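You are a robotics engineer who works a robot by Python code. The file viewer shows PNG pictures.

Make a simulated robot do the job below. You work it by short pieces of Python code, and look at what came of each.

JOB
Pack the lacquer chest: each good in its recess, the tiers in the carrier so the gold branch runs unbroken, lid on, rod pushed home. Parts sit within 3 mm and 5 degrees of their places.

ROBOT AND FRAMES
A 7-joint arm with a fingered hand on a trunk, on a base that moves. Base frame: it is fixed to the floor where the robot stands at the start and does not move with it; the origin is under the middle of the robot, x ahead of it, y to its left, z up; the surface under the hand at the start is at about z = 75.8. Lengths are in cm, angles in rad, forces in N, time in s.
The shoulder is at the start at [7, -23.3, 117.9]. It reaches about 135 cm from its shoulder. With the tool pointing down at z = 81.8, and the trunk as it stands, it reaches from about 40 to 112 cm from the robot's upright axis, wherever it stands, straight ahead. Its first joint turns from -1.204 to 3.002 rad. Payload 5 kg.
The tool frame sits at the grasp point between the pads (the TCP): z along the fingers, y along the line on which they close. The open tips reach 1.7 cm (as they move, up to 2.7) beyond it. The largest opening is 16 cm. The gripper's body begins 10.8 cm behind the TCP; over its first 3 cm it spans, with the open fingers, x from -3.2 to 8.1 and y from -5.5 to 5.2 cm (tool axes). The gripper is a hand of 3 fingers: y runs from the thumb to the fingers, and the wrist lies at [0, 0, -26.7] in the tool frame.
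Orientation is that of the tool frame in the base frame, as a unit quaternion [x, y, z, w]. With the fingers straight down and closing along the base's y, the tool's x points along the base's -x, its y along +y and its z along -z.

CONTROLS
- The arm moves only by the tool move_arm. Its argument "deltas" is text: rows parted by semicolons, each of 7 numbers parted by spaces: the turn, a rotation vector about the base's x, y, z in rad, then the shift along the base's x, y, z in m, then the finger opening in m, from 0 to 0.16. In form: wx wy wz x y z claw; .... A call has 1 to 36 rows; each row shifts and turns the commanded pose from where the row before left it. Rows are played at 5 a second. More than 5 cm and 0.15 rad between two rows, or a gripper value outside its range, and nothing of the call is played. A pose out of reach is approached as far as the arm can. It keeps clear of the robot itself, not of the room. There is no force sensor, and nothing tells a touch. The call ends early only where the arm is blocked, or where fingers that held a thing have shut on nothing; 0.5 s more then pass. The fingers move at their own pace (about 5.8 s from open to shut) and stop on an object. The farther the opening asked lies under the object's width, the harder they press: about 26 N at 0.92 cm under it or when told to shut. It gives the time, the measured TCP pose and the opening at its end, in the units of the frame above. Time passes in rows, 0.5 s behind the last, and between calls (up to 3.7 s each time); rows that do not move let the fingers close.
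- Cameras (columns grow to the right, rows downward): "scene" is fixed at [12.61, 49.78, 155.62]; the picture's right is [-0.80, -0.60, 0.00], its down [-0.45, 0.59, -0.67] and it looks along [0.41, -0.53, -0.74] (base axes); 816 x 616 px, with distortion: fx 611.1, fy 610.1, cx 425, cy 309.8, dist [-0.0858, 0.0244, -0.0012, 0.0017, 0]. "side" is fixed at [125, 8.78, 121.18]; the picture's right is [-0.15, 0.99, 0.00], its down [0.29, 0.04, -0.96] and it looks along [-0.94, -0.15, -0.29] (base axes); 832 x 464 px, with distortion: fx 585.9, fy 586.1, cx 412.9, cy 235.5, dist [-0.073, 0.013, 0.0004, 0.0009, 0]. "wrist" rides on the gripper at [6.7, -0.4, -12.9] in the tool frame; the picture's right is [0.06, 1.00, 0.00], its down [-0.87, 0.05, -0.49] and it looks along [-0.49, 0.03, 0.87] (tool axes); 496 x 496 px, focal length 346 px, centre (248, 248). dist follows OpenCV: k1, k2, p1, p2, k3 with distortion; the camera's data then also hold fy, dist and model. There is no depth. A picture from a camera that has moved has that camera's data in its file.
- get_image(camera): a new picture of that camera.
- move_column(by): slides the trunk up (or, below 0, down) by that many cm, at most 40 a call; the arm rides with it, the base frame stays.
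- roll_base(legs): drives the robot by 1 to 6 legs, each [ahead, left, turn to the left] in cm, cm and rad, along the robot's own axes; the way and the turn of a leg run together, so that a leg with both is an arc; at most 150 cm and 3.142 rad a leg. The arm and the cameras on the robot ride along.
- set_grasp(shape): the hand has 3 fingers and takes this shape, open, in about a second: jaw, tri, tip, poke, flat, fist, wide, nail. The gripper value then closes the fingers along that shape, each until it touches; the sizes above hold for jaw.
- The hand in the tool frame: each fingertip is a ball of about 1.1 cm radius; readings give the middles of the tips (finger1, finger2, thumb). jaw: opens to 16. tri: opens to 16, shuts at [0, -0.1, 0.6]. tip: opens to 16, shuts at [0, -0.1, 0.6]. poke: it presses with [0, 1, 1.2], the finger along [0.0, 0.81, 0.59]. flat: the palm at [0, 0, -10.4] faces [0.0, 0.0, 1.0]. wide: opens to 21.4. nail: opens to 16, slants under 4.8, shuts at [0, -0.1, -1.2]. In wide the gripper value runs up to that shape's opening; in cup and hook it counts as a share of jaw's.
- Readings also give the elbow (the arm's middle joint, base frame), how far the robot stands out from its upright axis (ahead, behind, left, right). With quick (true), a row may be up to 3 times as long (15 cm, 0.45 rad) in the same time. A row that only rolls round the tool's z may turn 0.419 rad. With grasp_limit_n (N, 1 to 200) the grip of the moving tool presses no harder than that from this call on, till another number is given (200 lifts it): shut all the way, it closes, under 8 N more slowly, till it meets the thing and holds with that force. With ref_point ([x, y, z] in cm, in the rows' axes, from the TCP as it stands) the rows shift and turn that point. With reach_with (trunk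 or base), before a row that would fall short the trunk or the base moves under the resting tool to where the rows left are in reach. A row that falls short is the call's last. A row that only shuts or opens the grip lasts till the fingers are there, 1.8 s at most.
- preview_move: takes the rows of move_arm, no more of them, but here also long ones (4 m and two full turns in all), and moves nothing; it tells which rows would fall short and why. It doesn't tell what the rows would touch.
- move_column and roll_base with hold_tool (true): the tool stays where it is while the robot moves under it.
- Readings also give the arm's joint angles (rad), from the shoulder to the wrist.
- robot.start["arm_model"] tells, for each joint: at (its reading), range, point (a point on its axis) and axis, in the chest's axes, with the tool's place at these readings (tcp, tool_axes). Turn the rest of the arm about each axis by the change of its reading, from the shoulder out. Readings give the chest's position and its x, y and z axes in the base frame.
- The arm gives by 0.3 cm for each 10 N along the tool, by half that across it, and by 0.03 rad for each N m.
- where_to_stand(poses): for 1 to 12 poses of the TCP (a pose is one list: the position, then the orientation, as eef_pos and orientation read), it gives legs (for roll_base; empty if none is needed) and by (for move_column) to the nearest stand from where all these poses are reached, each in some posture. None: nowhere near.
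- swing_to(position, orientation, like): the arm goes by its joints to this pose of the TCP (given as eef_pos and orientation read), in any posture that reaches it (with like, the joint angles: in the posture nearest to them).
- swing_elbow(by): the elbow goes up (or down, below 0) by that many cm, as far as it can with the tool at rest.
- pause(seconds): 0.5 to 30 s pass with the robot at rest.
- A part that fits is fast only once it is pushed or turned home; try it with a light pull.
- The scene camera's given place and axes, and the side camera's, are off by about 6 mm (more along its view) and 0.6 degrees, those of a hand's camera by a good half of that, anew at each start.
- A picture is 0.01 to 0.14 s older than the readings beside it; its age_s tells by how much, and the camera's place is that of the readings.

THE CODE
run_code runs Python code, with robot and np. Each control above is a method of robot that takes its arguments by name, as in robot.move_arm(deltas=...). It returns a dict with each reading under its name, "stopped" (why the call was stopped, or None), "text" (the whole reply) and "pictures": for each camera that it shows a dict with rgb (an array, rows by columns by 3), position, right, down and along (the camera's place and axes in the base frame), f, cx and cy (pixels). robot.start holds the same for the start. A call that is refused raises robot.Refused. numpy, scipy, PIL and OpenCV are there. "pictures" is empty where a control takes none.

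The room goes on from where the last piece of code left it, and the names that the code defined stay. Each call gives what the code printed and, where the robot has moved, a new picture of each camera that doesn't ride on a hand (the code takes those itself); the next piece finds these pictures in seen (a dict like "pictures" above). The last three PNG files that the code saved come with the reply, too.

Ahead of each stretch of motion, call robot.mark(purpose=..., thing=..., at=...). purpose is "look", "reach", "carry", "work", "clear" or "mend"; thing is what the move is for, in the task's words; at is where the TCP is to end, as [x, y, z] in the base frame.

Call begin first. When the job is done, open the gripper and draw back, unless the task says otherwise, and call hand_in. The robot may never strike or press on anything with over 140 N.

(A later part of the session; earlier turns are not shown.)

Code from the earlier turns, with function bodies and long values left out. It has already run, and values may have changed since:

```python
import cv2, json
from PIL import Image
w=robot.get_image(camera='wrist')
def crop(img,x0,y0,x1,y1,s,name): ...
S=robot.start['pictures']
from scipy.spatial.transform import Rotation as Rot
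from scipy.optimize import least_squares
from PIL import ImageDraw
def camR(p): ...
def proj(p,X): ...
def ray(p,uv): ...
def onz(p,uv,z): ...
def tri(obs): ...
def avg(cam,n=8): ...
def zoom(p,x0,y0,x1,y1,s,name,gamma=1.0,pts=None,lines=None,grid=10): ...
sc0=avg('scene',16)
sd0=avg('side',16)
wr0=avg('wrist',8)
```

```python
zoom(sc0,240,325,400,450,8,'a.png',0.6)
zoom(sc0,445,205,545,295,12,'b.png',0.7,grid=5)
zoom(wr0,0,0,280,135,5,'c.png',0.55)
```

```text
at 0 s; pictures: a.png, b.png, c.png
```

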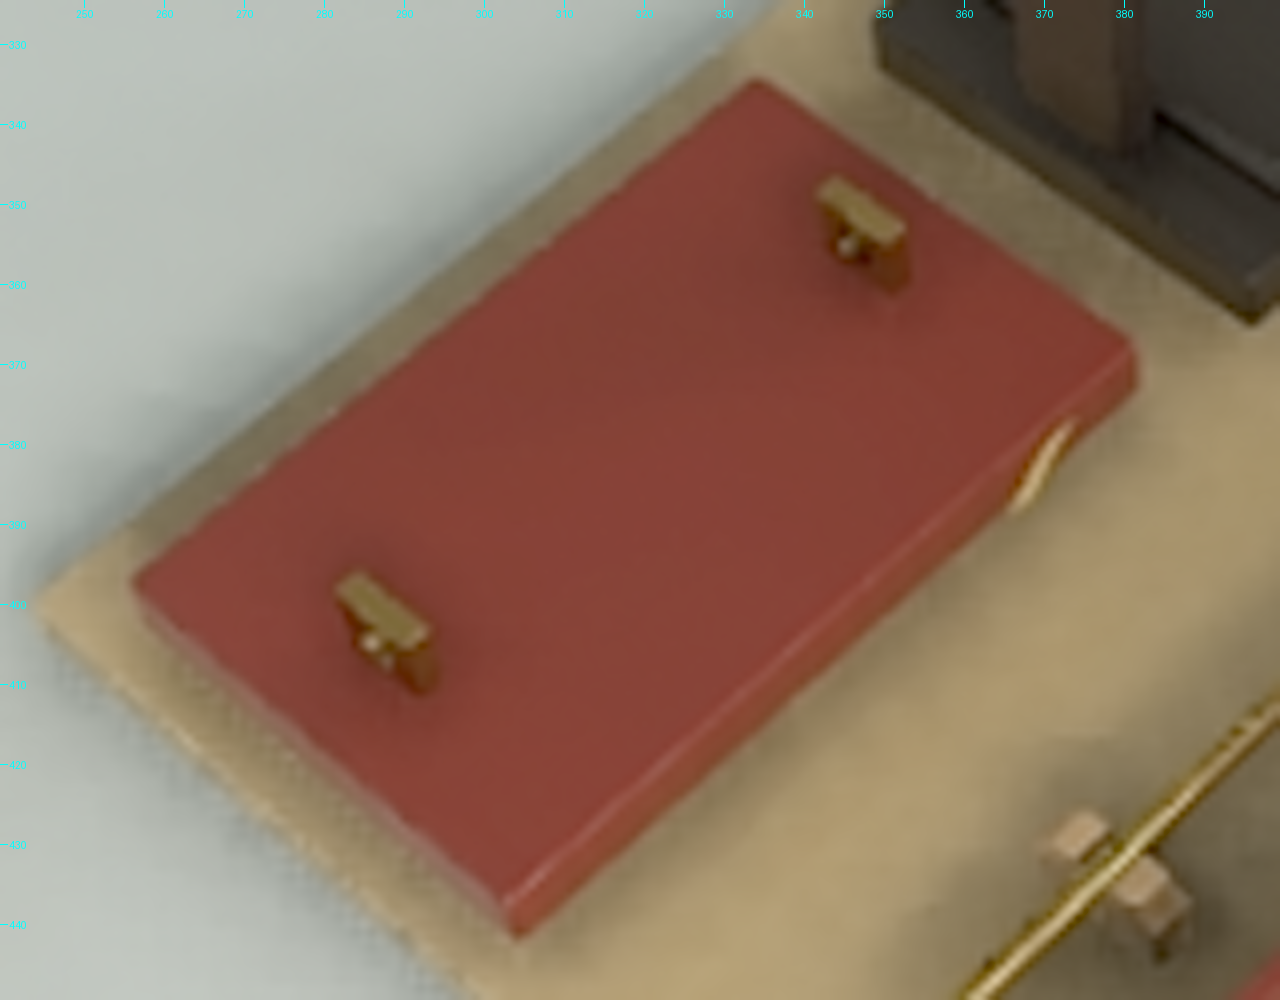

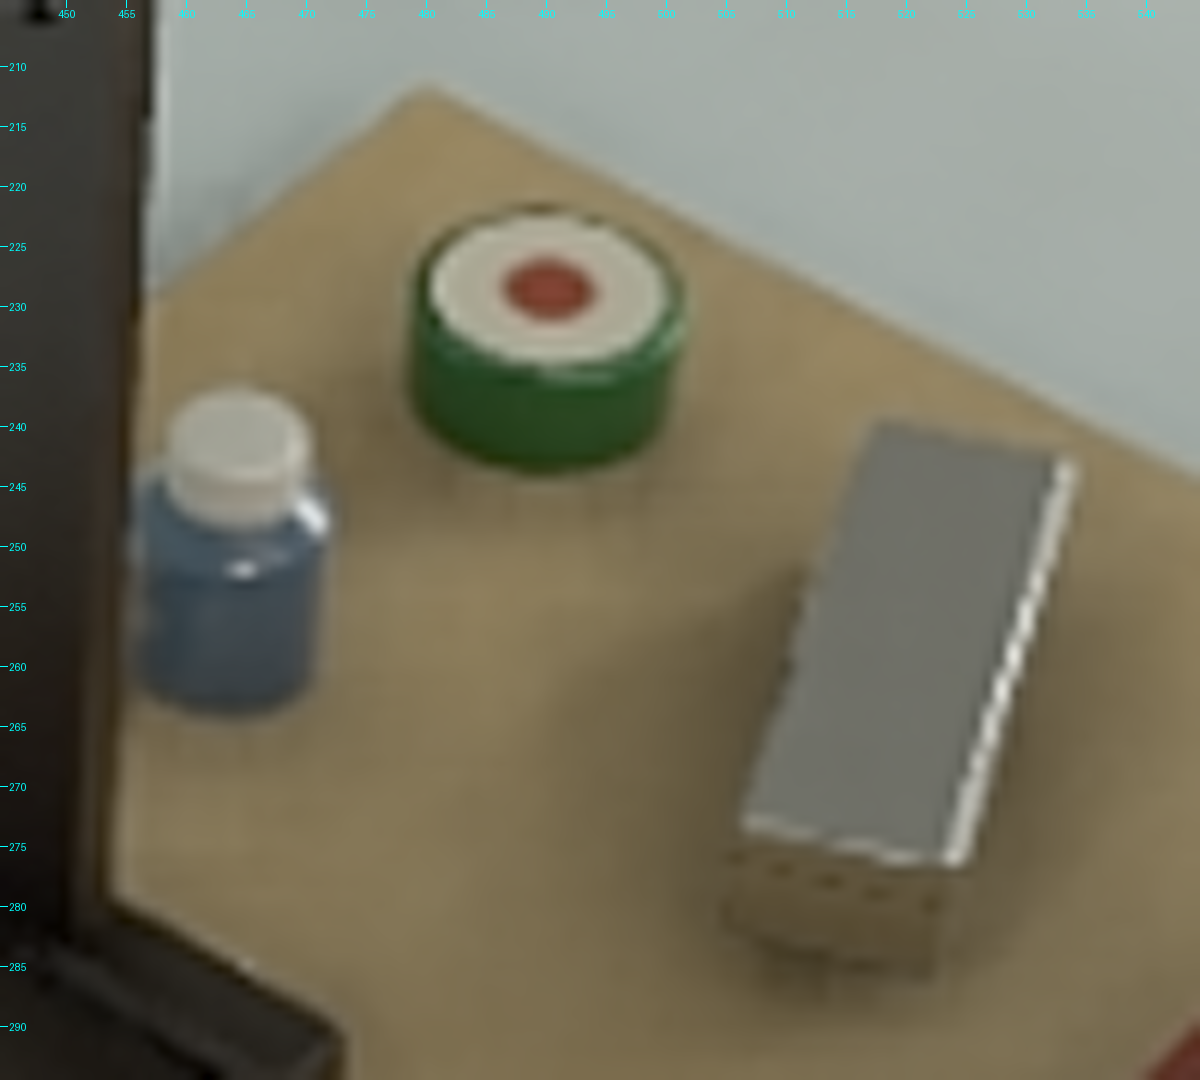

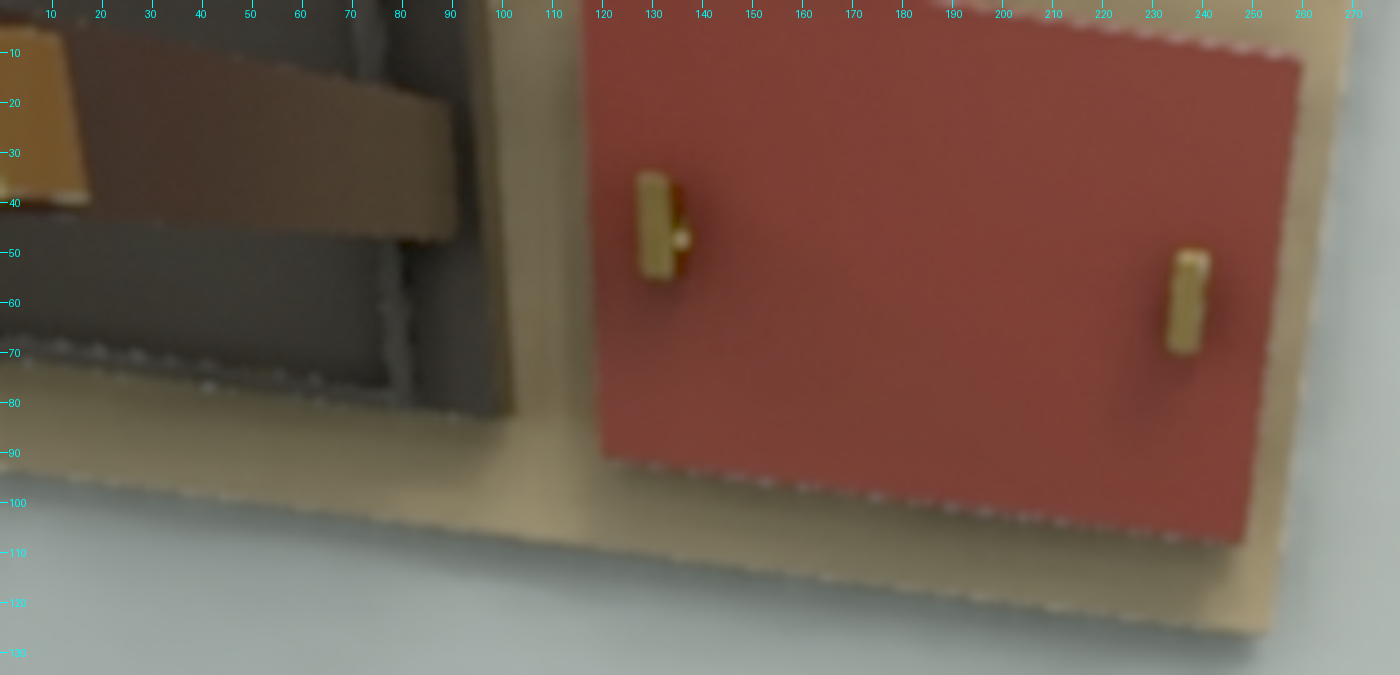

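```python
np.set_printoptions(precision=2,suppress=True,linewidth=160)
def Z(x0,y0,s): return lambda X,Y:(X/s+x0-.5,Y/s+y0-.5)
a=Z(450,235,6);b=Z(340,350,6);c=Z(335,135,5);l=Z(240,325,8);g=Z(445,205,12)
sa=Z(170,255,7);sb=Z(420,275,6);scz=Z(275,170,5);wz=Z(0,0,5)
P={
'A+-':(a(834,69),sa(485,238)),'A--':(a(1158,232),sa(682,88)),'A-+':(a(868,566),sa(1282,135)),'A++':(a(525,380),sa(1146,294)),
'B+-':(a(447,484),scz(399,683)),'B--':(a(794,682),scz(492,568)),'B-+':(a(424,1102),scz(955,604)),'B++':(a(66,864),scz(913,731)),
'B++b':(a(61,963),scz(912,861)),
'C+-':(b(632,294),sb(371,296)),'C--':(b(991,541),sb(410,134)),'C-+':(b(527,1066),sb(1006,181)),'C++':(b(159,768),sb(1040,353)),
'C++b':(b(170,835),sb(1028,477)),
'L+-':(l(757,76),sb(303,872),wz(603,457)),'L--':(l(1135,342),sb(357,606)),'L-+':(l(508,908),sb(1112,682),wz(1303,60)),'L++':(l(130,580),sb(1164,970),wz(1245,545)),
'L++b':(l(140,612),sb(1157,1038)),
'K++':(c(72,965),scz(868,1238)),'K-+':(c(305,1125),scz(922,1020)),'K+-':(c(462,648),scz(82,1147)),'K++b':(c(76,995),scz(867,1293),wz(514,415)),
'M++':(l(33,603),None,wz(1268,632)),'M+-':(g(425,85),(141.3,402.3)),
'holeR':(c(563,350),scz(176,453)),
'postL+o':(c(106,398),scz(897,175)),'postR+o':(None,scz(104,140)),
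'barL+':(c(116,360),scz(895,100)),'barR+':(c(570,59),scz(113,75)),
'eye1':(l(862,210),sb(434,668),wz(655,226)),'eye2':(l(382,610),sb(1040,731),wz(1188,302)),
'tin':(g(549,290),sa(210,793)),'cap':(g(238,432),sa(586,728)),
'S+-':(g(875,420),sa(333,645)),'S--':(g(1078,457),sa(347,575)),'S-+':(g(965,868),sa(798,538)),'S++':(g(741,828),sa(800,608)),
'rodtip':(b(96,631),sb(948,508)),'sup2':(b(236,498),sb(746,492)),'sup1':(b(547,190),sb(263,440)),
}
cams0=[sc0,sd0,wr0]
for k,v in P.items():
    o=[(cams0[i],uv) for i,uv in enumerate(v) if uv is not None]
    if len(o)>1:
        X,r=tri(o); print(k,X,r)
```

```text
A+- [ 38.72 -33.84  82.95] [array([ 2.2, -4.6]), array([3.7, 4. ])]
A-- [ 27.97 -33.15  83.  ] [array([ 2.4, -4.7]), array([3.2, 3.5])]
A-+ [ 28.86 -16.41  83.08] [array([ 2.7, -4.5]), array([3.4, 3.1])]
A++ [ 39.52 -16.91  83.04] [array([ 2.8, -4.7]), array([4. , 3.7])]
B+- [ 39.7  -13.37  81.7 ] [array([ 2.8, -4.4]), array([3.9, 3.4])]
B-- [ 28.89 -12.77  81.62] [array([ 2.5, -3.8]), array([2.9, 2.6])]
B-+ [29.85  4.03 81.73] [array([ 3.2, -3.9]), array([3.4, 2.3])]
B++ [40.56  3.45 81.74] [array([ 3.2, -3.7]), array([3.9, 2.6])]
B++b [40.54  3.44 77.24] [array([ 2.7, -3.1]), array([3.4, 2.2])]
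C+- [40.68  7.25 80.72] [array([ 3.1, -3.3]), array([3.7, 2.2])]
C-- [29.93  7.9  80.84] [array([ 3. , -3.4]), array([3.2, 1.9])]
C-+ [30.82 24.65 80.95] [array([ 3.3, -2.8]), array([3.1, 1.2])]
C++ [41.48 24.14 80.84] [array([ 3. , -2.3]), array([3.2, 1.2])]
C++b [41.53 24.13 77.35] [array([ 2.7, -2.1]), array([2.9, 1.1])]
L+- [63.74  6.74 78.7 ] [array([ 2.1, -4.4]), array([3. , 3.4]), array([ 2.2, -2.4])]
L-- [52.82  7.47 78.65] [array([ 2.7, -2.7]), array([3.8, 2.2])]
L-+ [53.96 24.14 78.63] [array([ 1.4, -3.9]), array([2.6, 3.1]), array([ 1.9, -4. ])]
L++ [64.71 23.48 78.74] [array([ 1.3, -4. ]), array([2.6, 3.2]), array([ 2. , -3.3])]
L++b [64.5  23.63 77.29] [array([ 2.2, -1.3]), array([3.3, 1.2])]
K++ [62.7   4.14 78.22] [array([ 2.6, -2.6]), array([4.3, 2.7])]
K-+ [52.21  4.68 78.33] [array([ 2.8, -2.9]), array([4. , 2.5])]
K+- [ 61.91 -16.46  78.02] [array([ 2.4, -3.7]), array([4.7, 4. ])]
K++b [63.04  3.94 76.74] [array([ 2. , -4.6]), array([2.4, 3.2]), array([ 2.9, -2.4])]
M++ [68.1  24.22 74.68] [array([ 0.8, -0.2]), array([0.7, 0.6])]
M+- [ 63.92 -37.2   76.31] [array([ 1.8, -3.9]), array([4.6, 4.6])]
holeR [ 56.7  -14.66  95.5 ] [array([ 2.2, -4.5]), array([4.2, 4.4])]
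postL+o [ 58.68   3.88 104.26] [array([ 2.4, -3.8]), array([3.9, 3.3])]
barL+ [ 58.16   3.81 105.86] [array([ 2.7, -4.5]), array([4.4, 3.9])]
barR+ [ 57.5  -15.54 105.53] [array([ 1.8, -5.1]), array([4. , 5.1])]
eye1 [58.48  9.12 80.5 ] [array([ 2., -4.]), array([2.6, 2.9]), array([ 2.1, -2.2])]
eye2 [59.2  21.69 80.52] [array([ 1.6, -3.6]), array([2.7, 2.8]), array([ 1.6, -3. ])]
tin [ 57.83 -31.46  78.73] [array([ 2.1, -4.2]), array([4.6, 4.6])]
cap [ 58.23 -22.97  81.3 ] [array([ 2.2, -4.1]), array([4.5, 4.3])]
S+- [ 51.84 -31.72  78.94] [array([ 2.2, -4.3]), array([4.3, 4.3])]
S-- [ 48.8  -32.89  78.99] [array([ 2.2, -4.4]), array([4.2, 4.2])]
S-+ [ 45.34 -23.62  79.07] [array([ 2.3, -4.1]), array([3.8, 3.7])]
S++ [ 48.49 -22.38  79.01] [array([ 2.4, -4.1]), array([4.1, 3.8])]
rodtip [45.82 21.59 78.58] [array([ 2.9, -2.3]), array([3.4, 1.4])]
sup2 [45.59 16.73 78.48] [array([ 2.9, -2.5]), array([3.5, 1.6])]
sup1 [45.09  4.8  78.62] [array([ 3. , -3.2]), array([3.8, 2.4])]
at 0 s; pictures: none, as the robot has not moved
```

```python
def Rz(a): return np.array([[np.cos(a),-np.sin(a),0],[np.sin(a),np.cos(a),0],[0,0,1]])
def corr(p,d):
    q=dict(p); R=camR(p); R2=Rot.from_rotvec(d[3:]).as_matrix()@R
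    q['position']=np.array(p['position'])+np.array(d[:3])@R
    q['right'],q['down'],q['along']=R2; return q
M=dict(zb=76.6,W=10.8,L=16.8,foot=.4,hA=5.8,hB=4.5,hC=3.5,hL=1.5,
 Ax=33.8,Ay=-25,Aa=-.05,Bx=34.7,By=-4.7,Ba=-.05,Cx=35.7,Cy=16,Ca=-.05,Lx=58.8,Ly=15.4,La=-.05,Kx=57.2,Ky=-5.8,Ka=-.05,KW=10.8,KL=20.6,Kh=1.4)
obs=[]
extra={'A-+b':(a(828,704),None),'A+-b':(None,sa(506,460)),'A++b':(None,sa(1155,528)),'B-+b':(a(408,1199),None),'B+-b':(None,scz(404,810)),'C-+b':(b(528,1135),None),'C+-b':(None,sb(369,413)),
'L-+b':(l(517,941),None),'L--b':(l(1140,385),None),'L+-b':(None,sb(299,938)),'K-+b':(c(307,1153),None),'K+-b':(None,scz(84,1191)),'K--':(c(692,783),None)}
P.update(extra)
free=['holeR','eye1','eye2','tin','cap','S+-','S--','S-+','S++','rodtip','sup1','sup2','M+-']
for k in free:
    X,_=tri([(cams0[i],uv) for i,uv in enumerate(P[k]) if uv is not None])
    for j in range(3): M[k+str(j)]=X[j]
for cn in 'sdw':
    for j in range(6): M['c'+cn+str(j)]=0.
def pt(m,k):
    if k in free: return np.array([m[k+str(j)] for j in range(3)])
    o=k[0]; sx=1 if k[1]=='+' else -1; sy=1 if k[2]=='+' else -1; bot=k.endswith('b')
    if o=='K': loc=[sx*m['KW']/2,sy*m['KL']/2,m['zb']+(0 if bot else m['Kh'])]
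    else: loc=[sx*m['W']/2,sy*m['L']/2,m['zb']+m['foot']+(0 if bot else m['h'+o])]
    return Rz(m[o+'a'])@loc+[m[o+'x'],m[o+'y'],0]
keys=list(M); use=[k for k in P if k in free or (k[0] in 'ABCLK' and k[1] in '+-')]
def res(x):
    m=dict(zip(keys,x)); cs=[corr(p,[m['c'+cn+str(j)] for j in range(6)]) for p,cn in zip(cams0,'sdw')]
    r=[]
    for k in use:
        X=pt(m,k)
        for i,uv in enumerate(P[k]):
            if uv is not None: r+=list((proj(cs[i],X)[0]-uv)/.5)
    for cn,s in zip('sdw',(1,1,.55)):
        r+=[m['c'+cn+str(j)]/(s*sg) for j,sg in enumerate((.4,.4,.7,.007,.007,.007))]
    return np.array(r)
s=least_squares(res,[M[k] for k in keys],loss='soft_l1',f_scale=2)
M=dict(zip(keys,s.x)); print({k:round(v,3) for k,v in M.items()}); print(np.sqrt(np.mean(s.fun[:-18]**2))*.5)
cs=[corr(p,[M['c'+cn+str(j)] for j in range(6)]) for p,cn in zip(cams0,'sdw')]
def rectify(p,fn,nu,nv,gamma=.7):
    U,V=np.meshgrid(np.arange(nu),np.arange(nv)); X=fn(U.ravel(),V.ravel()); uv=proj(p,X).astype(np.float32)
    img=p['f32'] if 'f32' in p else p['rgb'].astype(np.float32)
    o=cv2.remap(img,uv[:,0].reshape(nv,nu),uv[:,1].reshape(nv,nu),cv2.INTER_CUBIC)
    return (255*(np.clip(o,0,255)/255)**gamma).astype(np.uint8)
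def face(o):
    h=M['h'+o] if o!='K' else M['Kh']+.4; z0=M['zb']+(M['foot'] if o!='K' else 0)
    return rectify(cs[0],lambda u,v:np.c_[np.full(len(u),-M['W']/2-.03),9-u/50,z0+h-v/50]@Rz(M[o+'a']).T+[M[o+'x'],M[o+'y'],0],900,int(h*50))
F={o:face(o) for o in 'LABCK'}
gap=np.full((6,900,3),255,np.uint8)
Image.fromarray(np.vstack(sum([[F[o],gap] for o in 'LABCK'],[]))).save('a.png')
```

```text
{'zb': np.float64(77.438), 'W': np.float64(10.753), 'L': np.float64(16.702), 'foot': np.float64(0.385), 'hA': np.float64(5.844), 'hB': np.float64(4.433), 'hC': np.float64(3.45), 'hL': np.float64(1.428), 'Ax': np.float64(33.965), 'Ay': np.float64(-24.783), 'Aa': np.float64(-0.058), 'Bx': np.float64(35.098), 'By': np.float64(-4.531), 'Ba': np.float64(-0.061), 'Cx': np.float64(36.234), 'Cy': np.float64(15.979), 'Ca': np.float64(-0.058), 'Lx': np.float64(59.16), 'Ly': np.float64(15.417), 'La': np.float64(-0.061), 'Kx': np.float64(57.414), 'Ky': np.float64(-5.83), 'Ka': np.float64(-0.055), 'KW': np.float64(10.606), 'KL': np.float64(20.394), 'Kh': np.float64(1.443), 'holeR0': np.float64(56.908), 'holeR1': np.float64(-14.54), 'holeR2': np.float64(96.054), 'eye10': np.float64(58.73), 'eye11': np.float64(9.18), 'eye12': np.float64(81.06), 'eye20': np.float64(59.479), 'eye21': np.float64(21.653), 'eye22': np.float64(81.044), 'tin0': np.float64(57.952), 'tin1': np.float64(-31.153), 'tin2': np.float64(79.563), 'cap0': np.float64(58.428), 'cap1': np.float64(-22.747), 'cap2': np.float64(82.061), 'S+-0': np.float64(51.971), 'S+-1': np.float64(-31.402), 'S+-2': np.float64(79.741), 'S--0': np.float64(48.928), 'S--1': np.float64(-32.549), 'S--2': np.float64(79.781), 'S-+0': np.float64(45.559), 'S-+1': np.float64(-23.349), 'S-+2': np.float64(79.802), 'S++0': np.float64(48.714), 'S++1': np.float64(-22.135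), 'S++2': np.float64(79.752), 'rodtip0': np.float64(46.43), 'rodtip1': np.float64(21.461), 'rodtip2': np.float64(79.046), 'sup10': np.float64(45.565), 'sup11': np.float64(4.809), 'sup12': np.float64(79.194), 'sup20': np.float64(46.159), 'sup21': np.float64(16.643), 'sup22': np.float64(78.982), 'M+-0': np.float64(63.98), 'M+-1': np.float64(-36.807), 'M+-2': np.float64(77.208), 'cs0': np.float64(-0.064), 'cs1': np.float64(-0.264), 'cs2': np.float64(-0.414), 'cs3': np.float64(-0.009), 'cs4': np.float64(-0.002), 'cs5': np.float64(-0.002), 'cd0': np.float64(-0.066), 'cd1': np.float64(0.215), 'cd2': np.float64(0.445), 'cd3': np.float64(-0.001), 'cd4': np.float64(-0.007), 'cd5': np.float64(0.0), 'cw0': np.float64(0.036), 'cw1': np.float64(-0.015), 'cw2': np.float64(0.001), 'cw3': np.float64(-0.001), 'cw4': np.float64(-0.004), 'cw5': np.float64(0.002)}
0.27579853687369416
at 0 s; pictures: a.png
```

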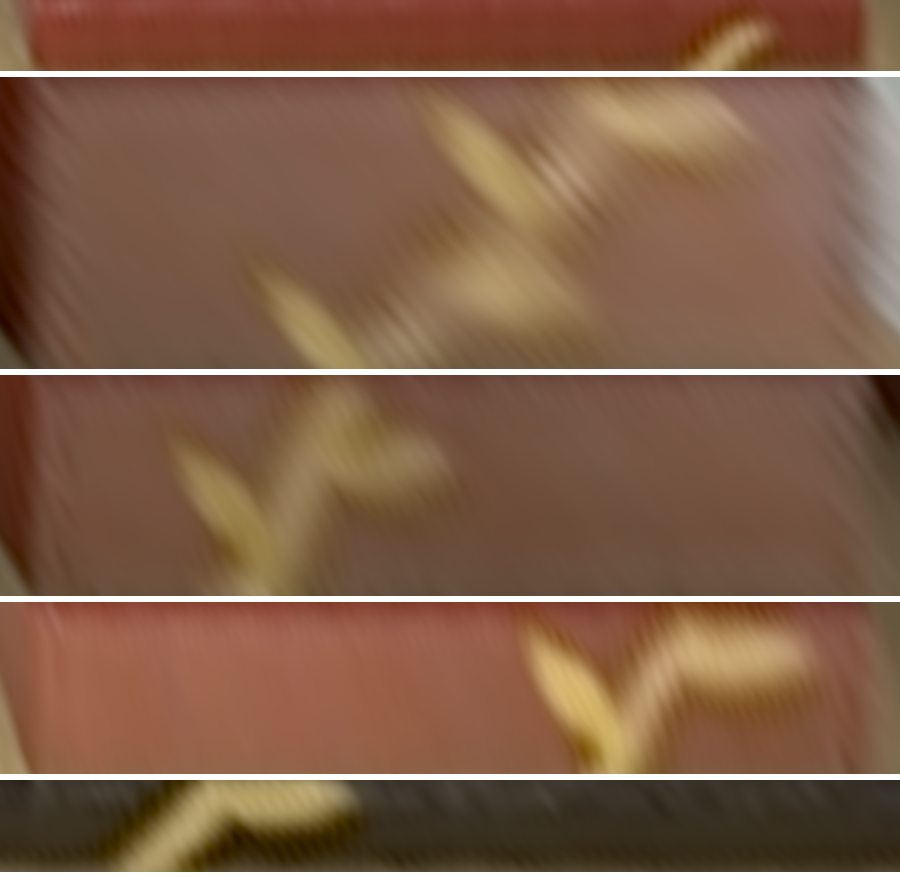

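```python
def Ry(a): return Rot.from_rotvec([0,a,0]).as_matrix()
def Rx(a): return Rot.from_rotvec([a,0,0]).as_matrix()
R0=np.diag([-1.,1,-1])
YAW=-.058
def ori(phi,lean=0,yaw=YAW,side=0): # phi: roll about vertical, lean>0: wrist toward the robot
    return Rz(yaw)@Ry(-lean)@Rx(side)@Rz(phi)@R0
def Q(R): return list(Rot.from_matrix(R).as_quat())
D=np.pi/180
for sgn in (1,-1):
    poses=[[58.4,-22.7,81]+Q(ori(90*D)),[34,-24.8,82]+Q(ori(0)),[36,16,81]+Q(ori(0)),[35,-4.5,81]+Q(ori(90*D)),
     [28.8,-24.5,83]+Q(ori(sgn*90*D,10*D)),[31,16.3,81]+Q(ori(sgn*90*D,10*D)),[52,-5.5,94]+Q(ori(sgn*90*D,10*D)),[55.5,15.6,79]+Q(ori(0,10*D)),[41,-5,97]+Q(ori(0,10*D)),[55.6,-38,96]+Q(ori(90*D))]
    print(robot.where_to_stand(poses=[[float(v) for v in p] for p in poses])['text'])
AM=robot.start['arm_model']
def fk(q):
    pts=np.array(AM['point']+[AM['tcp']],float); ax=np.array(AM['axis'],float); T=np.array(AM['tool_axes'],float).T
    for i in range(7):
        R=Rot.from_rotvec(ax[i]*(q[i]-AM['at'][i])).as_matrix()
        pts[i+1:]=(pts[i+1:]-pts[i])@R.T+pts[i]; ax[i+1:]=ax[i+1:]@R.T; T=R@T
    return pts,ax,T
rng=np.array(AM['range'])
def ik(p,R,chest,q0,w=.02):
    def f(q):
        pts,ax,T=fk(q); return np.r_[(pts[-1]+chest-p),30*Rot.from_matrix(T@R.T).as_rotvec(),w*(q-q0)]
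    s=least_squares(f,np.clip(q0,rng[:,0]+1e-3,rng[:,1]-1e-3),bounds=(rng[:,0],rng[:,1])); return s.x,np.linalg.norm(s.fun[:6])
for ch in ([-20,0,117.8],[-20,0,135],[-15,0,145],[-25,10,135]):
    print(ch)
    for p in poses[:4]+[[28.8,-24.5,83]+Q(ori(90*D,10*D)),[52,-5.5,94]+Q(ori(90*D,10*D))]+poses[7:]:
        q,e=ik(np.array(p[:3]),Rot.from_quat(p[3:]).as_matrix(),np.array(ch),np.array(AM['at']))
        pts=fk(q)[0]+ch; print(p[:3],q,round(e,2),'elbow',pts[3],'w',pts[4])
zoom(sd0,520,0,800,160,5,'a.png',0.6)
zoom(sc0,70,0,290,285,4,'b.png',0.6)
```

```text
legs: []
by: 30.0
legs: []
by: 30.0
[-20, 0, 117.8]
[58.4, -22.7, 81] [ 2.04  0.54 -2.35  1.76 -0.98  0.3  -0.36] 0.0 elbow [ 31.94 -49.59 138.05] w [ 55.85 -21.57 116.68]
[34, -24.8, 82] [ 1.93  0.88 -2.04  2.34 -1.28  0.04  1.47] 0.0 elbow [ 23.07 -64.24 130.03] w [ 33.62 -24.74 118.09]
[36, 16, 81] [ 1.82  0.08 -1.87  1.96 -1.22  0.13  1.93] 0.0 elbow [ 41.23 -24.11 130.92] w [ 34.84  15.64 117.02]
[35, -4.5, 81] [ 1.91  0.43 -2.01  2.24 -1.15  0.07  0.24] 0.0 elbow [ 36.41 -43.66 133.96] w [ 34.36  -4.62 117.08]
[28.8, -24.5, 83] [ 2.32  0.66 -2.57  2.51 -0.85 -0.14  0.05] 1.64 elbow [ 22.13 -55.86 146.75] w [ 26.3  -24.21 118.57]
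[52, -5.5, 94] [ 2.12  0.42 -2.06  1.98 -1.15  0.19  0.  ] 0.0 elbow [ 32.19 -43.12 144.04] w [ 44.03  -5.04 129.08]
[55.5, 15.6, 79] [ 1.82  0.05 -1.99  1.63 -1.16  0.05  1.63] 0.0 elbow [ 41.32 -22.76 130.56] w [ 48.74  15.96 114.45]
[41, -5, 97] [ 2.07  0.49 -1.82  2.22 -1.33  0.17  1.77] 0.0 elbow [ 31.93 -46.35 141.73] w [ 33.18  -4.87 132.13]
[55.6, -38, 96] [ 2.25  0.79 -2.32  1.78 -1.25  0.4  -0.63] 0.0 elbow [ 20.35 -61.07 142.16] w [ 52.74 -35.63 131.34]
[-20, 0, 135]
[58.4, -22.7, 81] [ 1.84  0.45 -2.49  1.66 -0.76  0.18 -0.34] 0.0 elbow [ 36.93 -45.48 146.41] w [ 56.81 -22.04 116.94]
[34, -24.8, 82] [ 1.69  0.81 -2.19  2.21 -1.08 -0.23  1.37] 0.0 elbow [ 27.38 -61.77 138.14] w [ 36.09 -25.36 117.85]
[36, 16, 81] [ 1.61  0.03 -2.03  1.85 -1.11 -0.08  1.85] 0.0 elbow [ 42.73 -21.52 135.99] w [ 36.71  16.15 117.07]
[35, -4.5, 81] [ 1.72  0.34 -2.23  2.11 -0.97 -0.16  0.16] 0.0 elbow [ 40.12 -39.09 141.34] w [ 36.51  -4.35 116.97]
[28.8, -24.5, 83] [ 1.68  0.83 -2.24  2.41 -1.09 -0.53 -0.05] 0.0 elbow [ 26.67 -62.55 137.55] w [ 27.46 -24.68 118.09]
[52, -5.5, 94] [ 1.94  0.35 -2.22  1.95 -0.97 -0.03  0.02] 0.0 elbow [ 37.3  -39.86 152.68] w [ 46.    -5.15 129.59]
[55.5, 15.6, 79] [ 1.62  0.   -2.12  1.51 -1.03 -0.09  1.58] 0.0 elbow [ 42.66 -20.04 136.24] w [ 50.08  15.92 114.66]
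[41, -5, 97] [ 1.86  0.44 -1.99  2.2  -1.22 -0.13  1.77] 0.0 elbow [ 37.04 -43.98 148.54] w [ 35.91  -4.47 132.68]
[55.6, -38, 96] [ 2.08  0.75 -2.46  1.78 -0.99  0.25 -0.57] 0.0 elbow [ 25.2  -59.76 153.39] w [ 53.69 -36.61 131.8 ]
[-15, 0, 145]
[58.4, -22.7, 81] [ 1.72  0.43 -2.54  1.68 -0.66  0.06 -0.31] 0.0 elbow [ 43.2  -44.82 150.25] w [ 57.89 -22.5  117.08]
[34, -24.8, 82] [ 1.54  0.78 -2.28  2.18 -0.95 -0.4   1.33] 0.0 elbow [ 33.34 -60.68 141.56] w [ 37.54 -25.9  117.34]
[36, 16, 81] [ 1.48 -0.01 -2.12  1.82 -1.06 -0.22  1.86] 0.0 elbow [ 47.19 -19.3  138.1 ] w [ 37.98  16.46 116.88]
[35, -4.5, 81] [ 1.59  0.27 -2.34  2.08 -0.86 -0.32  0.16] 0.0 elbow [ 46.36 -35.66 144.05] w [ 37.92  -4.19 116.63]
[28.8, -24.5, 83] [ 1.54  0.76 -2.4   2.35 -0.87 -0.74 -0.14] 0.0 elbow [ 33.85 -60.09 141.44] w [ 29.08 -25.39 117.23]
[52, -5.5, 94] [ 1.82  0.32 -2.29  1.99 -0.9  -0.19  0.07] 0.0 elbow [ 44.56 -38.15 156.41] w [ 47.56  -5.12 129.69]
[55.5, 15.6, 79] [ 1.5  -0.03 -2.18  1.51 -0.96 -0.2   1.6 ] 0.0 elbow [ 47.27 -18.68 139.23] w [ 51.16  15.91 114.69]
[41, -5, 97] [ 1.72  0.39 -2.08  2.23 -1.17 -0.32  1.83] 0.0 elbow [ 44.28 -41.71 151.3 ] w [ 37.73  -4.03 132.57]
[55.6, -38, 96] [ 1.96  0.78 -2.49  1.85 -0.89  0.1  -0.54] 0.0 elbow [ 30.97 -61.11 158.25] w [ 54.79 -37.45 132.05]
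[-25, 10, 135]
[58.4, -22.7, 81] [ 1.85  0.5  -2.57  1.52 -0.72  0.29 -0.5 ] 0.0 elbow [ 30.56 -38.48 146.11] w [ 56.13 -21.28 116.71]
[34, -24.8, 82] [ 1.75  0.95 -2.24  2.08 -1.06 -0.15  1.11] 0.0 elbow [ 16.29 -57.27 139.11] w [ 35.22 -25.5  117.99]
[36, 16, 81] [ 1.63  0.21 -2.06  1.88 -1.09 -0.08  1.69] 0.0 elbow [ 37.1  -21.68 136.83] w [ 36.78  16.05 117.07]
[35, -4.5, 81] [ 1.77  0.51 -2.3   2.07 -0.93 -0.12 -0.07] 0.0 elbow [ 31.32 -38.23 142.76] w [ 36.14  -4.64 117.03]
[28.8, -24.5, 83] [ 1.79  1.04 -2.32  2.29 -0.99 -0.43 -0.4 ] 0.0 elbow [ 12.21 -60.18 139.37] w [ 26.14 -25.87 118.34]
[52, -5.5, 94] [ 1.97  0.48 -2.31  1.89 -0.92  0.01 -0.18] 0.0 elbow [ 29.39 -36.71 153.  ] w [ 45.63  -5.11 129.53]
[55.5, 15.6, 79] [ 1.63  0.15 -2.14  1.52 -0.99 -0.08  1.44] 0.0 elbow [ 37.5  -18.37 136.76] w [ 49.99  15.81 114.65]
[41, -5, 97] [ 1.88  0.63 -2.04  2.15 -1.19 -0.12  1.53] 0.0 elbow [ 27.13 -43.57 147.89] w [ 35.83  -4.75 132.68]
[55.6, -38, 96] [ 2.09  0.75 -2.57  1.58 -0.94  0.36 -0.76] 0.0 elbow [ 19.82 -50.16 153.38] w [ 53.3  -35.56 131.48]
at 0 s; pictures: scene, side, a.png, b.png
```

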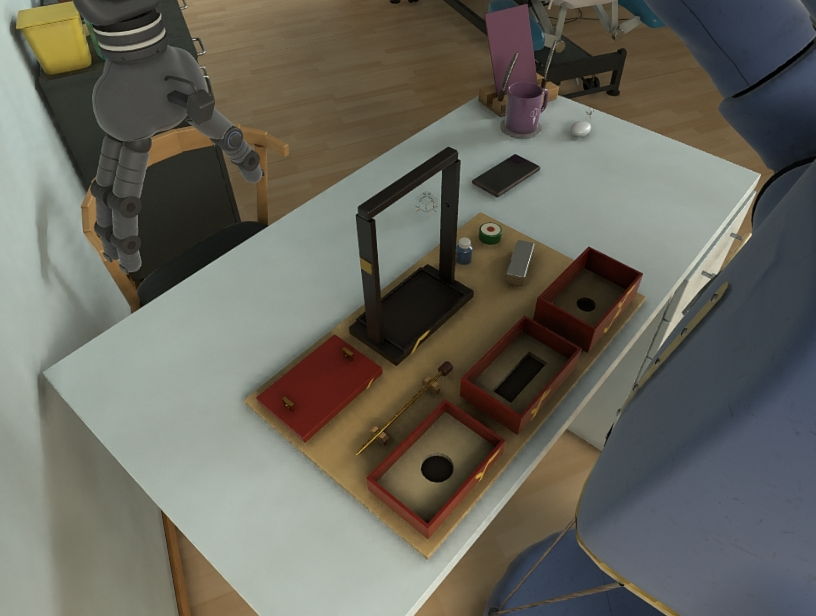

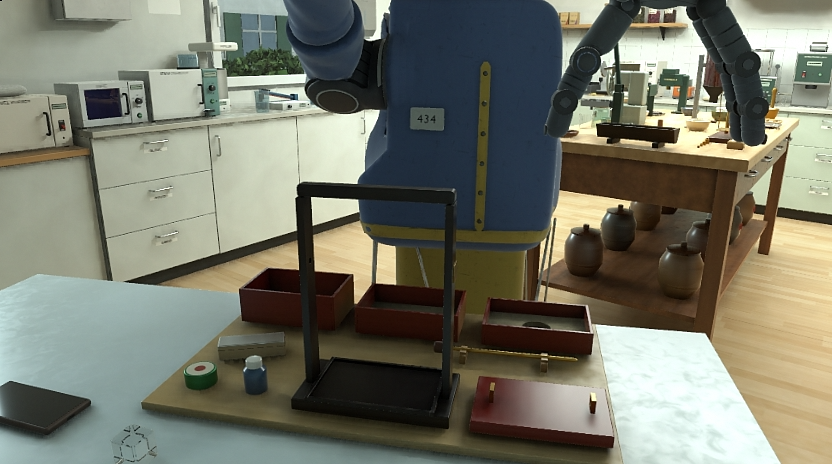

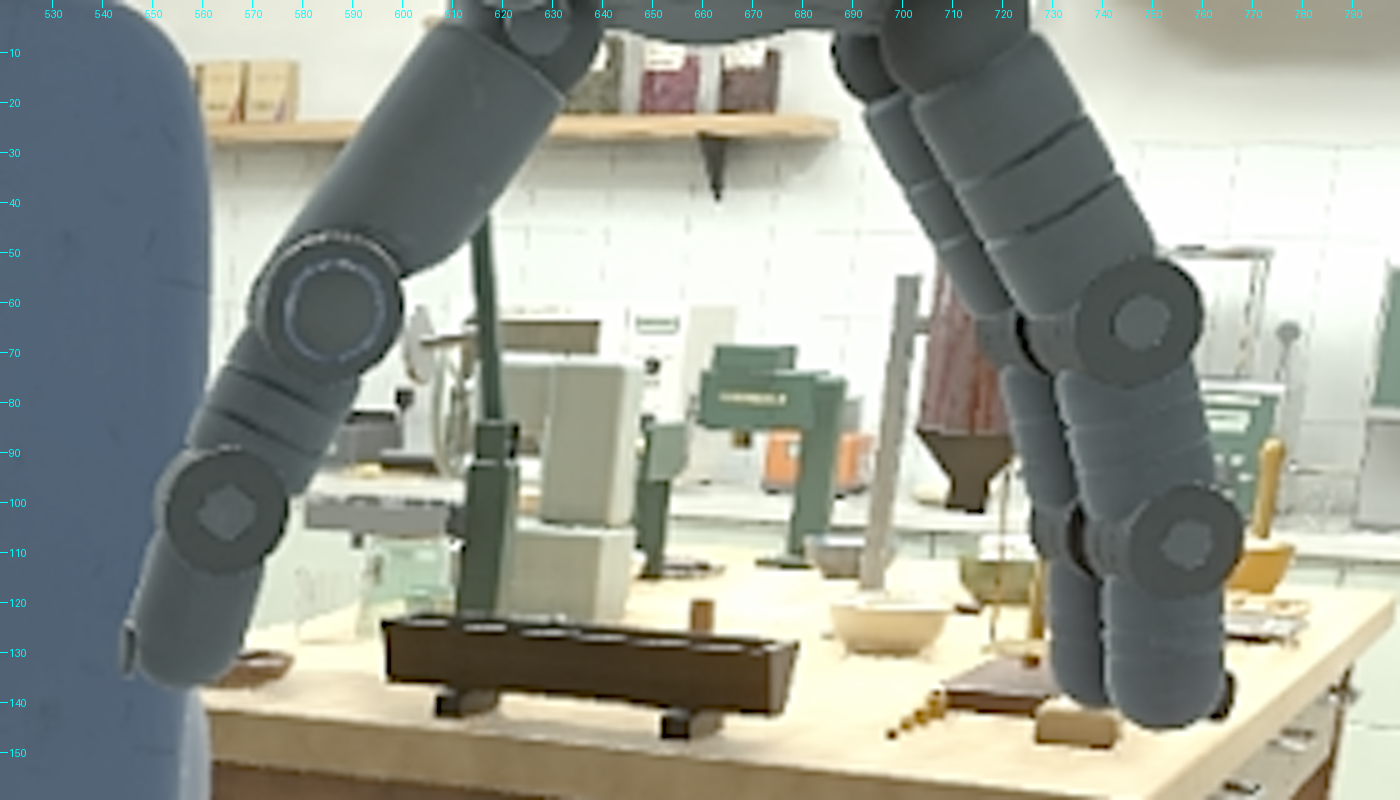

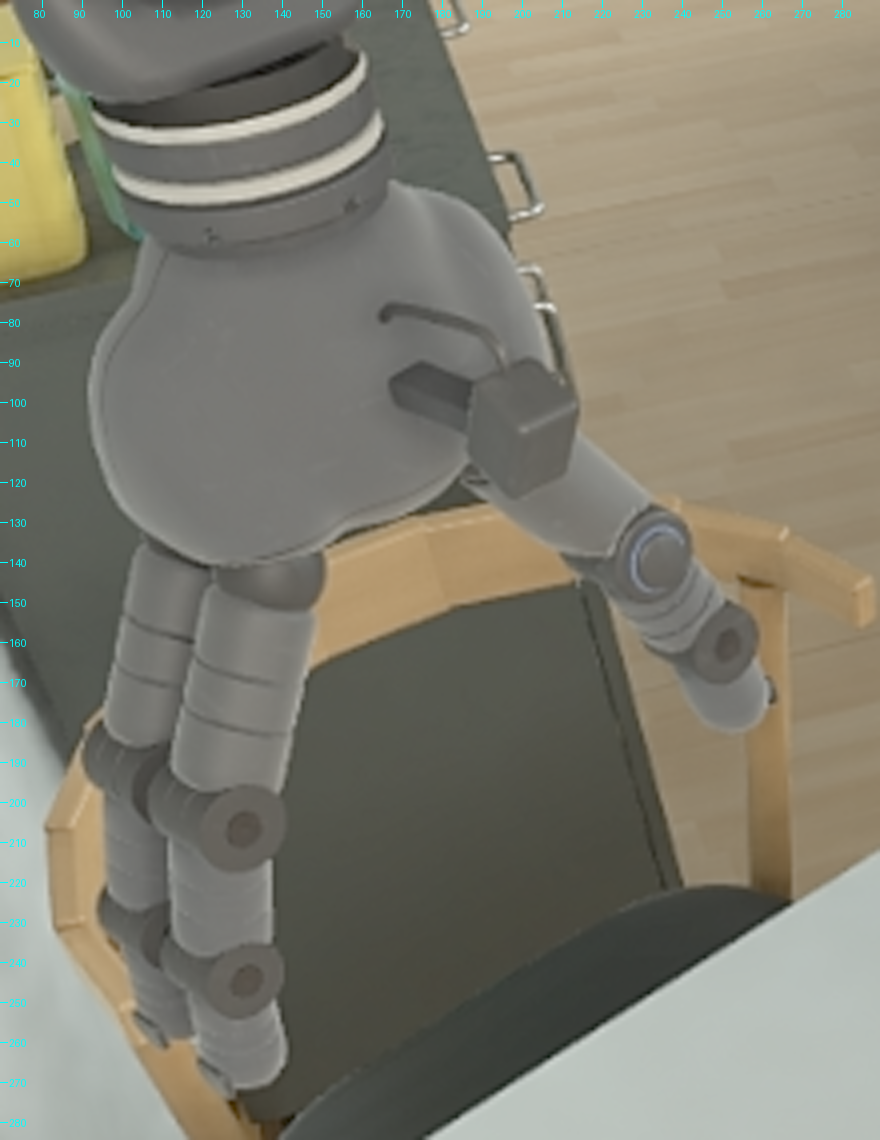

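```python
LOG=[]; VIEWS=[]
ST=dict(robot.start)
def snap(tag,n=6,fixed=True):
    v=dict(tag=tag,st=dict(ST),w=avg('wrist',n))
    if fixed: v['s']=avg('scene',3); v['d']=avg('side',3)
    VIEWS.append(v); return v
VIEWS.append(dict(tag='start',st=dict(ST),w=wr0,s=sc0,d=sd0))
def upd(r,show=True):
    global ST
    ST={k:v for k,v in r.items() if k!='pictures'}; LOG.append(ST)
    if show: print('stopped',r['stopped'],'| t',r['clock'],'pos',r['eef_pos'],'q',r['orientation'],'w',r['width'],'tips',r['fingertips'],'\n  J',r['joint angles'],'elbow',r['elbow'],'chest',r['chest position'])
    return r
robot.mark(purpose='reach',thing='goods and tiers',at=[45.3,23.3,115.1])
r=upd(robot.roll_base(legs=[[-20,0,0]])); print(r['text'])
r=upd(robot.move_column(by=15,hold_tool=True)); print(r['text'])
v=snap('back'); print(v['s']['position'],v['d']['position'])
zoom(v['w'],0,0,496,496,2,'c.png',.7,grid=50)
```

```text
stopped None | t 2.0 pos [45.16, 23.48, 115.14] q [-0.002, 1.0, 0.001, 0.0] w 15.96 tips [[1.45, 9.03, 0.73], [-1.5, 8.97, 0.74], [0.02, -9.23, 0.49]] 
  J [2.213, -0.019, -1.696, 1.531, -1.461, 0.644, 1.545] elbow [31.91, -18.13, 150.83] chest [-19.5, -0.03, 117.8]
clock: 2.0
eef_pos: [45.16, 23.48, 115.14]
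orientation: [-0.002, 1.0, 0.001, 0.0]
width: 15.96
shape: jaw
fingertips: [[1.45, 9.03, 0.73], [-1.5, 8.97, 0.74], [0.02, -9.23, 0.49]]
joint angles: [2.213, -0.019, -1.696, 1.531, -1.461, 0.644, 1.545]
elbow: [31.91, -18.13, 150.83]
trunk travel left (down, up): [-56.9, 37.1]
robot x, y, heading: [-20.43, -0.22, 0.002]
stands out: [70.7, 28.0, 33.5, 30.5]
chest position: [-19.5, -0.03, 117.8]
chest axes: [[1.0, 0.003, -0.0037], [-0.003, 1.0, 0.0009], [0.0037, -0.0009, 1.0]]
stopped None | t 4.9 pos [45.3, 23.57, 115.05] q [-0.002, 1.0, 0.001, 0.0] w 15.96 tips [[1.45, 9.03, 0.73], [-1.5, 8.97, 0.74], [0.02, -9.23, 0.49]] 
  J [2.04, -0.014, -1.758, 1.653, -1.337, 0.45, 1.676] elbow [37.46, -18.92, 157.78] chest [-19.34, -0.21, 132.81]
clock: 4.9
eef_pos: [45.3, 23.57, 115.05]
orientation: [-0.002, 1.0, 0.001, 0.0]
width: 15.96
shape: jaw
fingertips: [[1.45, 9.03, 0.73], [-1.5, 8.97, 0.74], [0.02, -9.23, 0.49]]
joint angles: [2.04, -0.014, -1.758, 1.653, -1.337, 0.45, 1.676]
elbow: [37.46, -18.92, 157.78]
trunk travel left (down, up): [-71.9, 22.1]
robot x, y, heading: [-20.38, -0.22, 0.002]
stands out: [70.8, 28.0, 33.6, 30.4]
chest position: [-19.34, -0.21, 132.81]
chest axes: [[1.0, 0.003, -0.0047], [-0.003, 1.0, 0.0009], [0.0047, -0.0009, 1.0]]
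[ 12.61  49.78 155.62] [125.     8.78 121.18]
at 5 s; pictures: scene, side, c.png
```

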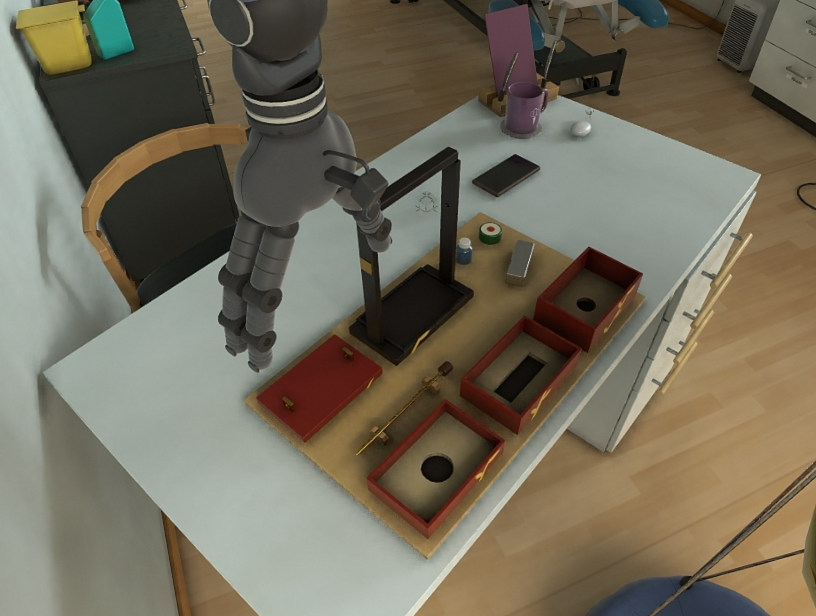

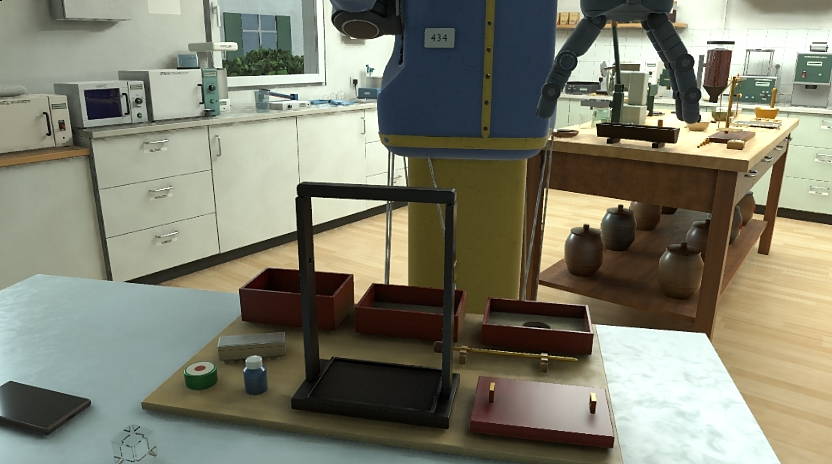

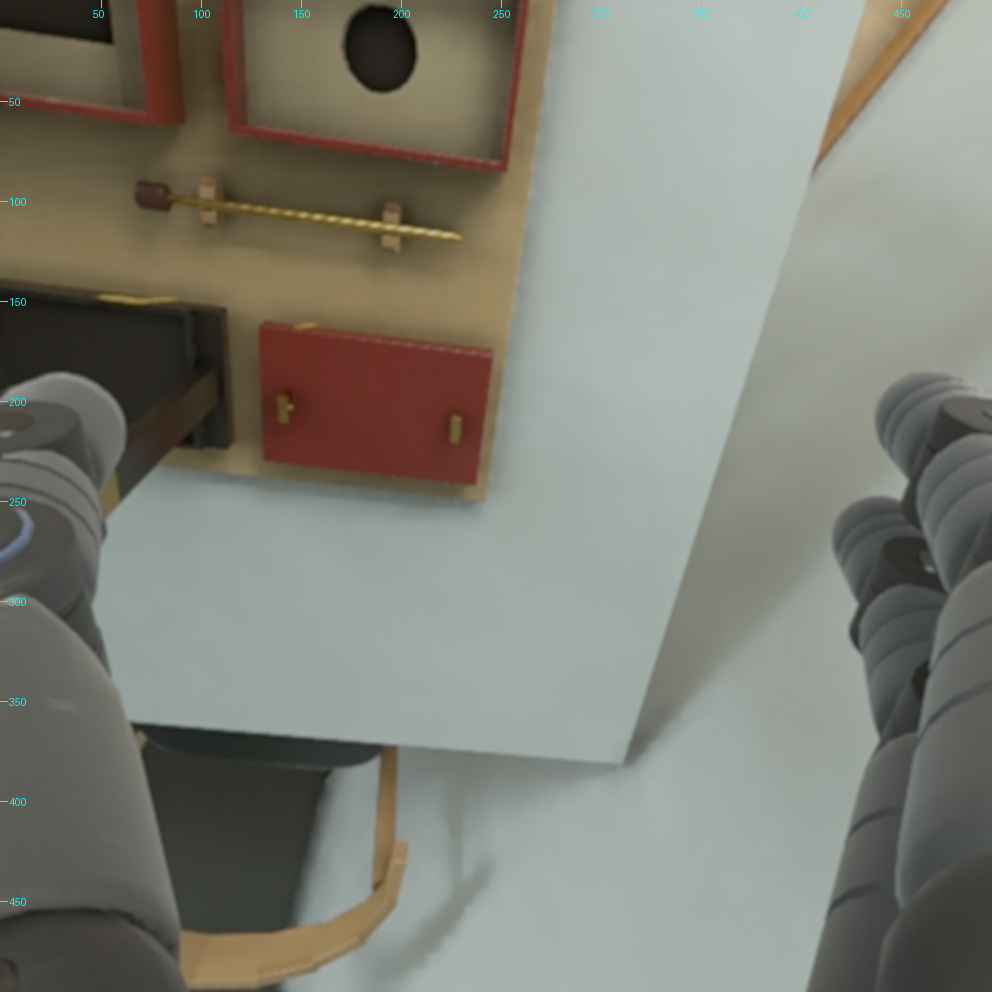

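```python
from scipy.interpolate import PchipInterpolator
def curP(): return np.array(ST['eef_pos'],float)
def curR(): return Rot.from_quat(ST['orientation']).as_matrix()
CMD=dict(p=curP(),R=curR(),w=16.0)
def plan(wps,v=4.0,wv=.13,acc=1.0,vend=None,start=None):
    s0=start or CMD
    ps=[s0['p']]+[np.array(w[0],float) for w in wps]; Rs=[s0['R']]
    ws=[s0['w']]
    for w in wps:
        Rs.append(Rs[-1] if len(w)<2 or w[1] is None else w[1]); ws.append(ws[-1] if len(w)<3 or w[2] is None else w[2])
    rv=np.array([Rot.from_matrix(R@Rs[0].T).as_rotvec() for R in Rs]); ps=np.array(ps)
    d=np.maximum(np.linalg.norm(np.diff(ps,axis=0),axis=1),np.linalg.norm(np.diff(rv,axis=0),axis=1)*v/wv)+1e-6
    t=np.r_[0,np.cumsum(d)]; f=PchipInterpolator(t,np.c_[ps,rv])
    tt=np.linspace(0,t[-1],2000); Y=f(tt); dY=np.diff(Y,axis=0)
    ds=np.maximum(np.linalg.norm(dY[:,:3],axis=1),np.linalg.norm(dY[:,3:],axis=1)*v/wv)+1e-9; s=np.r_[0,np.cumsum(ds)]
    sm=(s[1:]+s[:-1])/2; dec=acc if vend is None else vend
    sp=np.minimum(v,np.minimum(np.sqrt(2*acc*sm),np.sqrt(2*dec*(s[-1]-sm))))
    T=np.r_[0,np.cumsum(ds/sp)]; n=max(1,int(np.ceil(T[-1])))
    tk=np.interp(np.linspace(0,T[-1],n+1),T,tt); Yk=f(tk); rows=[]
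    for i in range(1,n+1):
        dr=(Rot.from_rotvec(Yk[i,3:])*Rot.from_rotvec(Yk[i-1,3:]).inv()).as_rotvec()
        wi=ws[min(len(ws)-1,max(1,np.searchsorted(t,tk[i]-1e-9)))]
        rows.append(np.r_[dr,(Yk[i,:3]-Yk[i-1,:3])/100,wi/100])
    return rows,dict(p=ps[-1],R=Rs[-1],w=ws[-1])
def txt(rows): return '; '.join(' '.join('%.6f'%x for x in r) for r in rows)
def err():
    print('  meas-cmd',curP()-CMD['p'],'rot mrad',1000*Rot.from_matrix(curR()@CMD['R'].T).as_rotvec())
def go(wps,hold=0,lim=None,pv=False,**k):
    rows,e=plan(wps,**k); rows+= [np.r_[np.zeros(6),e['w']/100]]*hold
    if pv:
        print(len(rows),robot.preview_move(deltas=txt(rows))['text']); return
    assert len(rows)<=36,len(rows)
    kw={} if lim is None else dict(grasp_limit_n=lim)
    r=upd(robot.move_arm(deltas=txt(rows),**kw)); CMD.update(e); err()
    if r['stopped']: print(r['text']); raise RuntimeError('stopped')
    return r
def grip(w,n=1,lim=None):
    kw={} if lim is None else dict(grasp_limit_n=lim)
    r=upd(robot.move_arm(deltas=txt([np.r_[np.zeros(6),w/100]]*n),**kw)); CMD['w']=w; err(); return r
W1=[([43,-12,107],ori(20*D),6.0)]
go(W1+[([52,-30,96],ori(45*D)),([58,-31.2,84],ori(45*D))],pv=True)
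robot.mark(purpose='reach',thing='round tin',at=[58,-31.2,79.5])
r=go(W1); print(r['text'])
v=snap('way1'); zoom(v['w'],0,0,496,496,2,'c.png',.7,grid=50)
```

```text
23 every row is in reach
fingertips at the last pose, as now bent (base frame): [[50.7, -25.5, 83.5], [52.9, -23.5, 83.5], [63.9, -38.1, 83.7]]
stopped None | t 8.9 pos [42.76, -12.12, 107.22] q [-0.144, 0.99, 0.002, 0.001] w 6.02 tips [[1.47, 4.05, 0.63], [-1.48, 3.94, 0.59], [0.04, -4.24, 0.51]] 
  J [2.15, 0.559, -2.075, 2.157, -1.159, 0.302, 1.253] elbow [29.76, -50.25, 158.25] chest [-19.43, -0.49, 132.81]
  meas-cmd [-0.24 -0.12  0.22] rot mrad [ 4.25 -1.4  -2.18]
clock: 8.9
eef_pos: [42.76, -12.12, 107.22]
orientation: [-0.144, 0.99, 0.002, 0.001]
width: 6.02
shape: jaw
fingertips: [[1.47, 4.05, 0.63], [-1.48, 3.94, 0.59], [0.04, -4.24, 0.51]]
joint angles: [2.15, 0.559, -2.075, 2.157, -1.159, 0.302, 1.253]
elbow: [29.76, -50.25, 158.25]
joints allow a turn about the tool's z of: [1.745, -4.189]
trunk travel left (down, up): [-71.9, 22.1]
robot x, y, heading: [-20.38, -0.22, 0.002]
stands out: [67.6, 28.0, 28.0, 60.2]
chest position: [-19.43, -0.49, 132.81]
chest axes: [[1.0, 0.003, -0.0041], [-0.003, 1.0, 0.0034], [0.0041, -0.0034, 1.0]]
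at 9 s; pictures: scene, side, c.png
```

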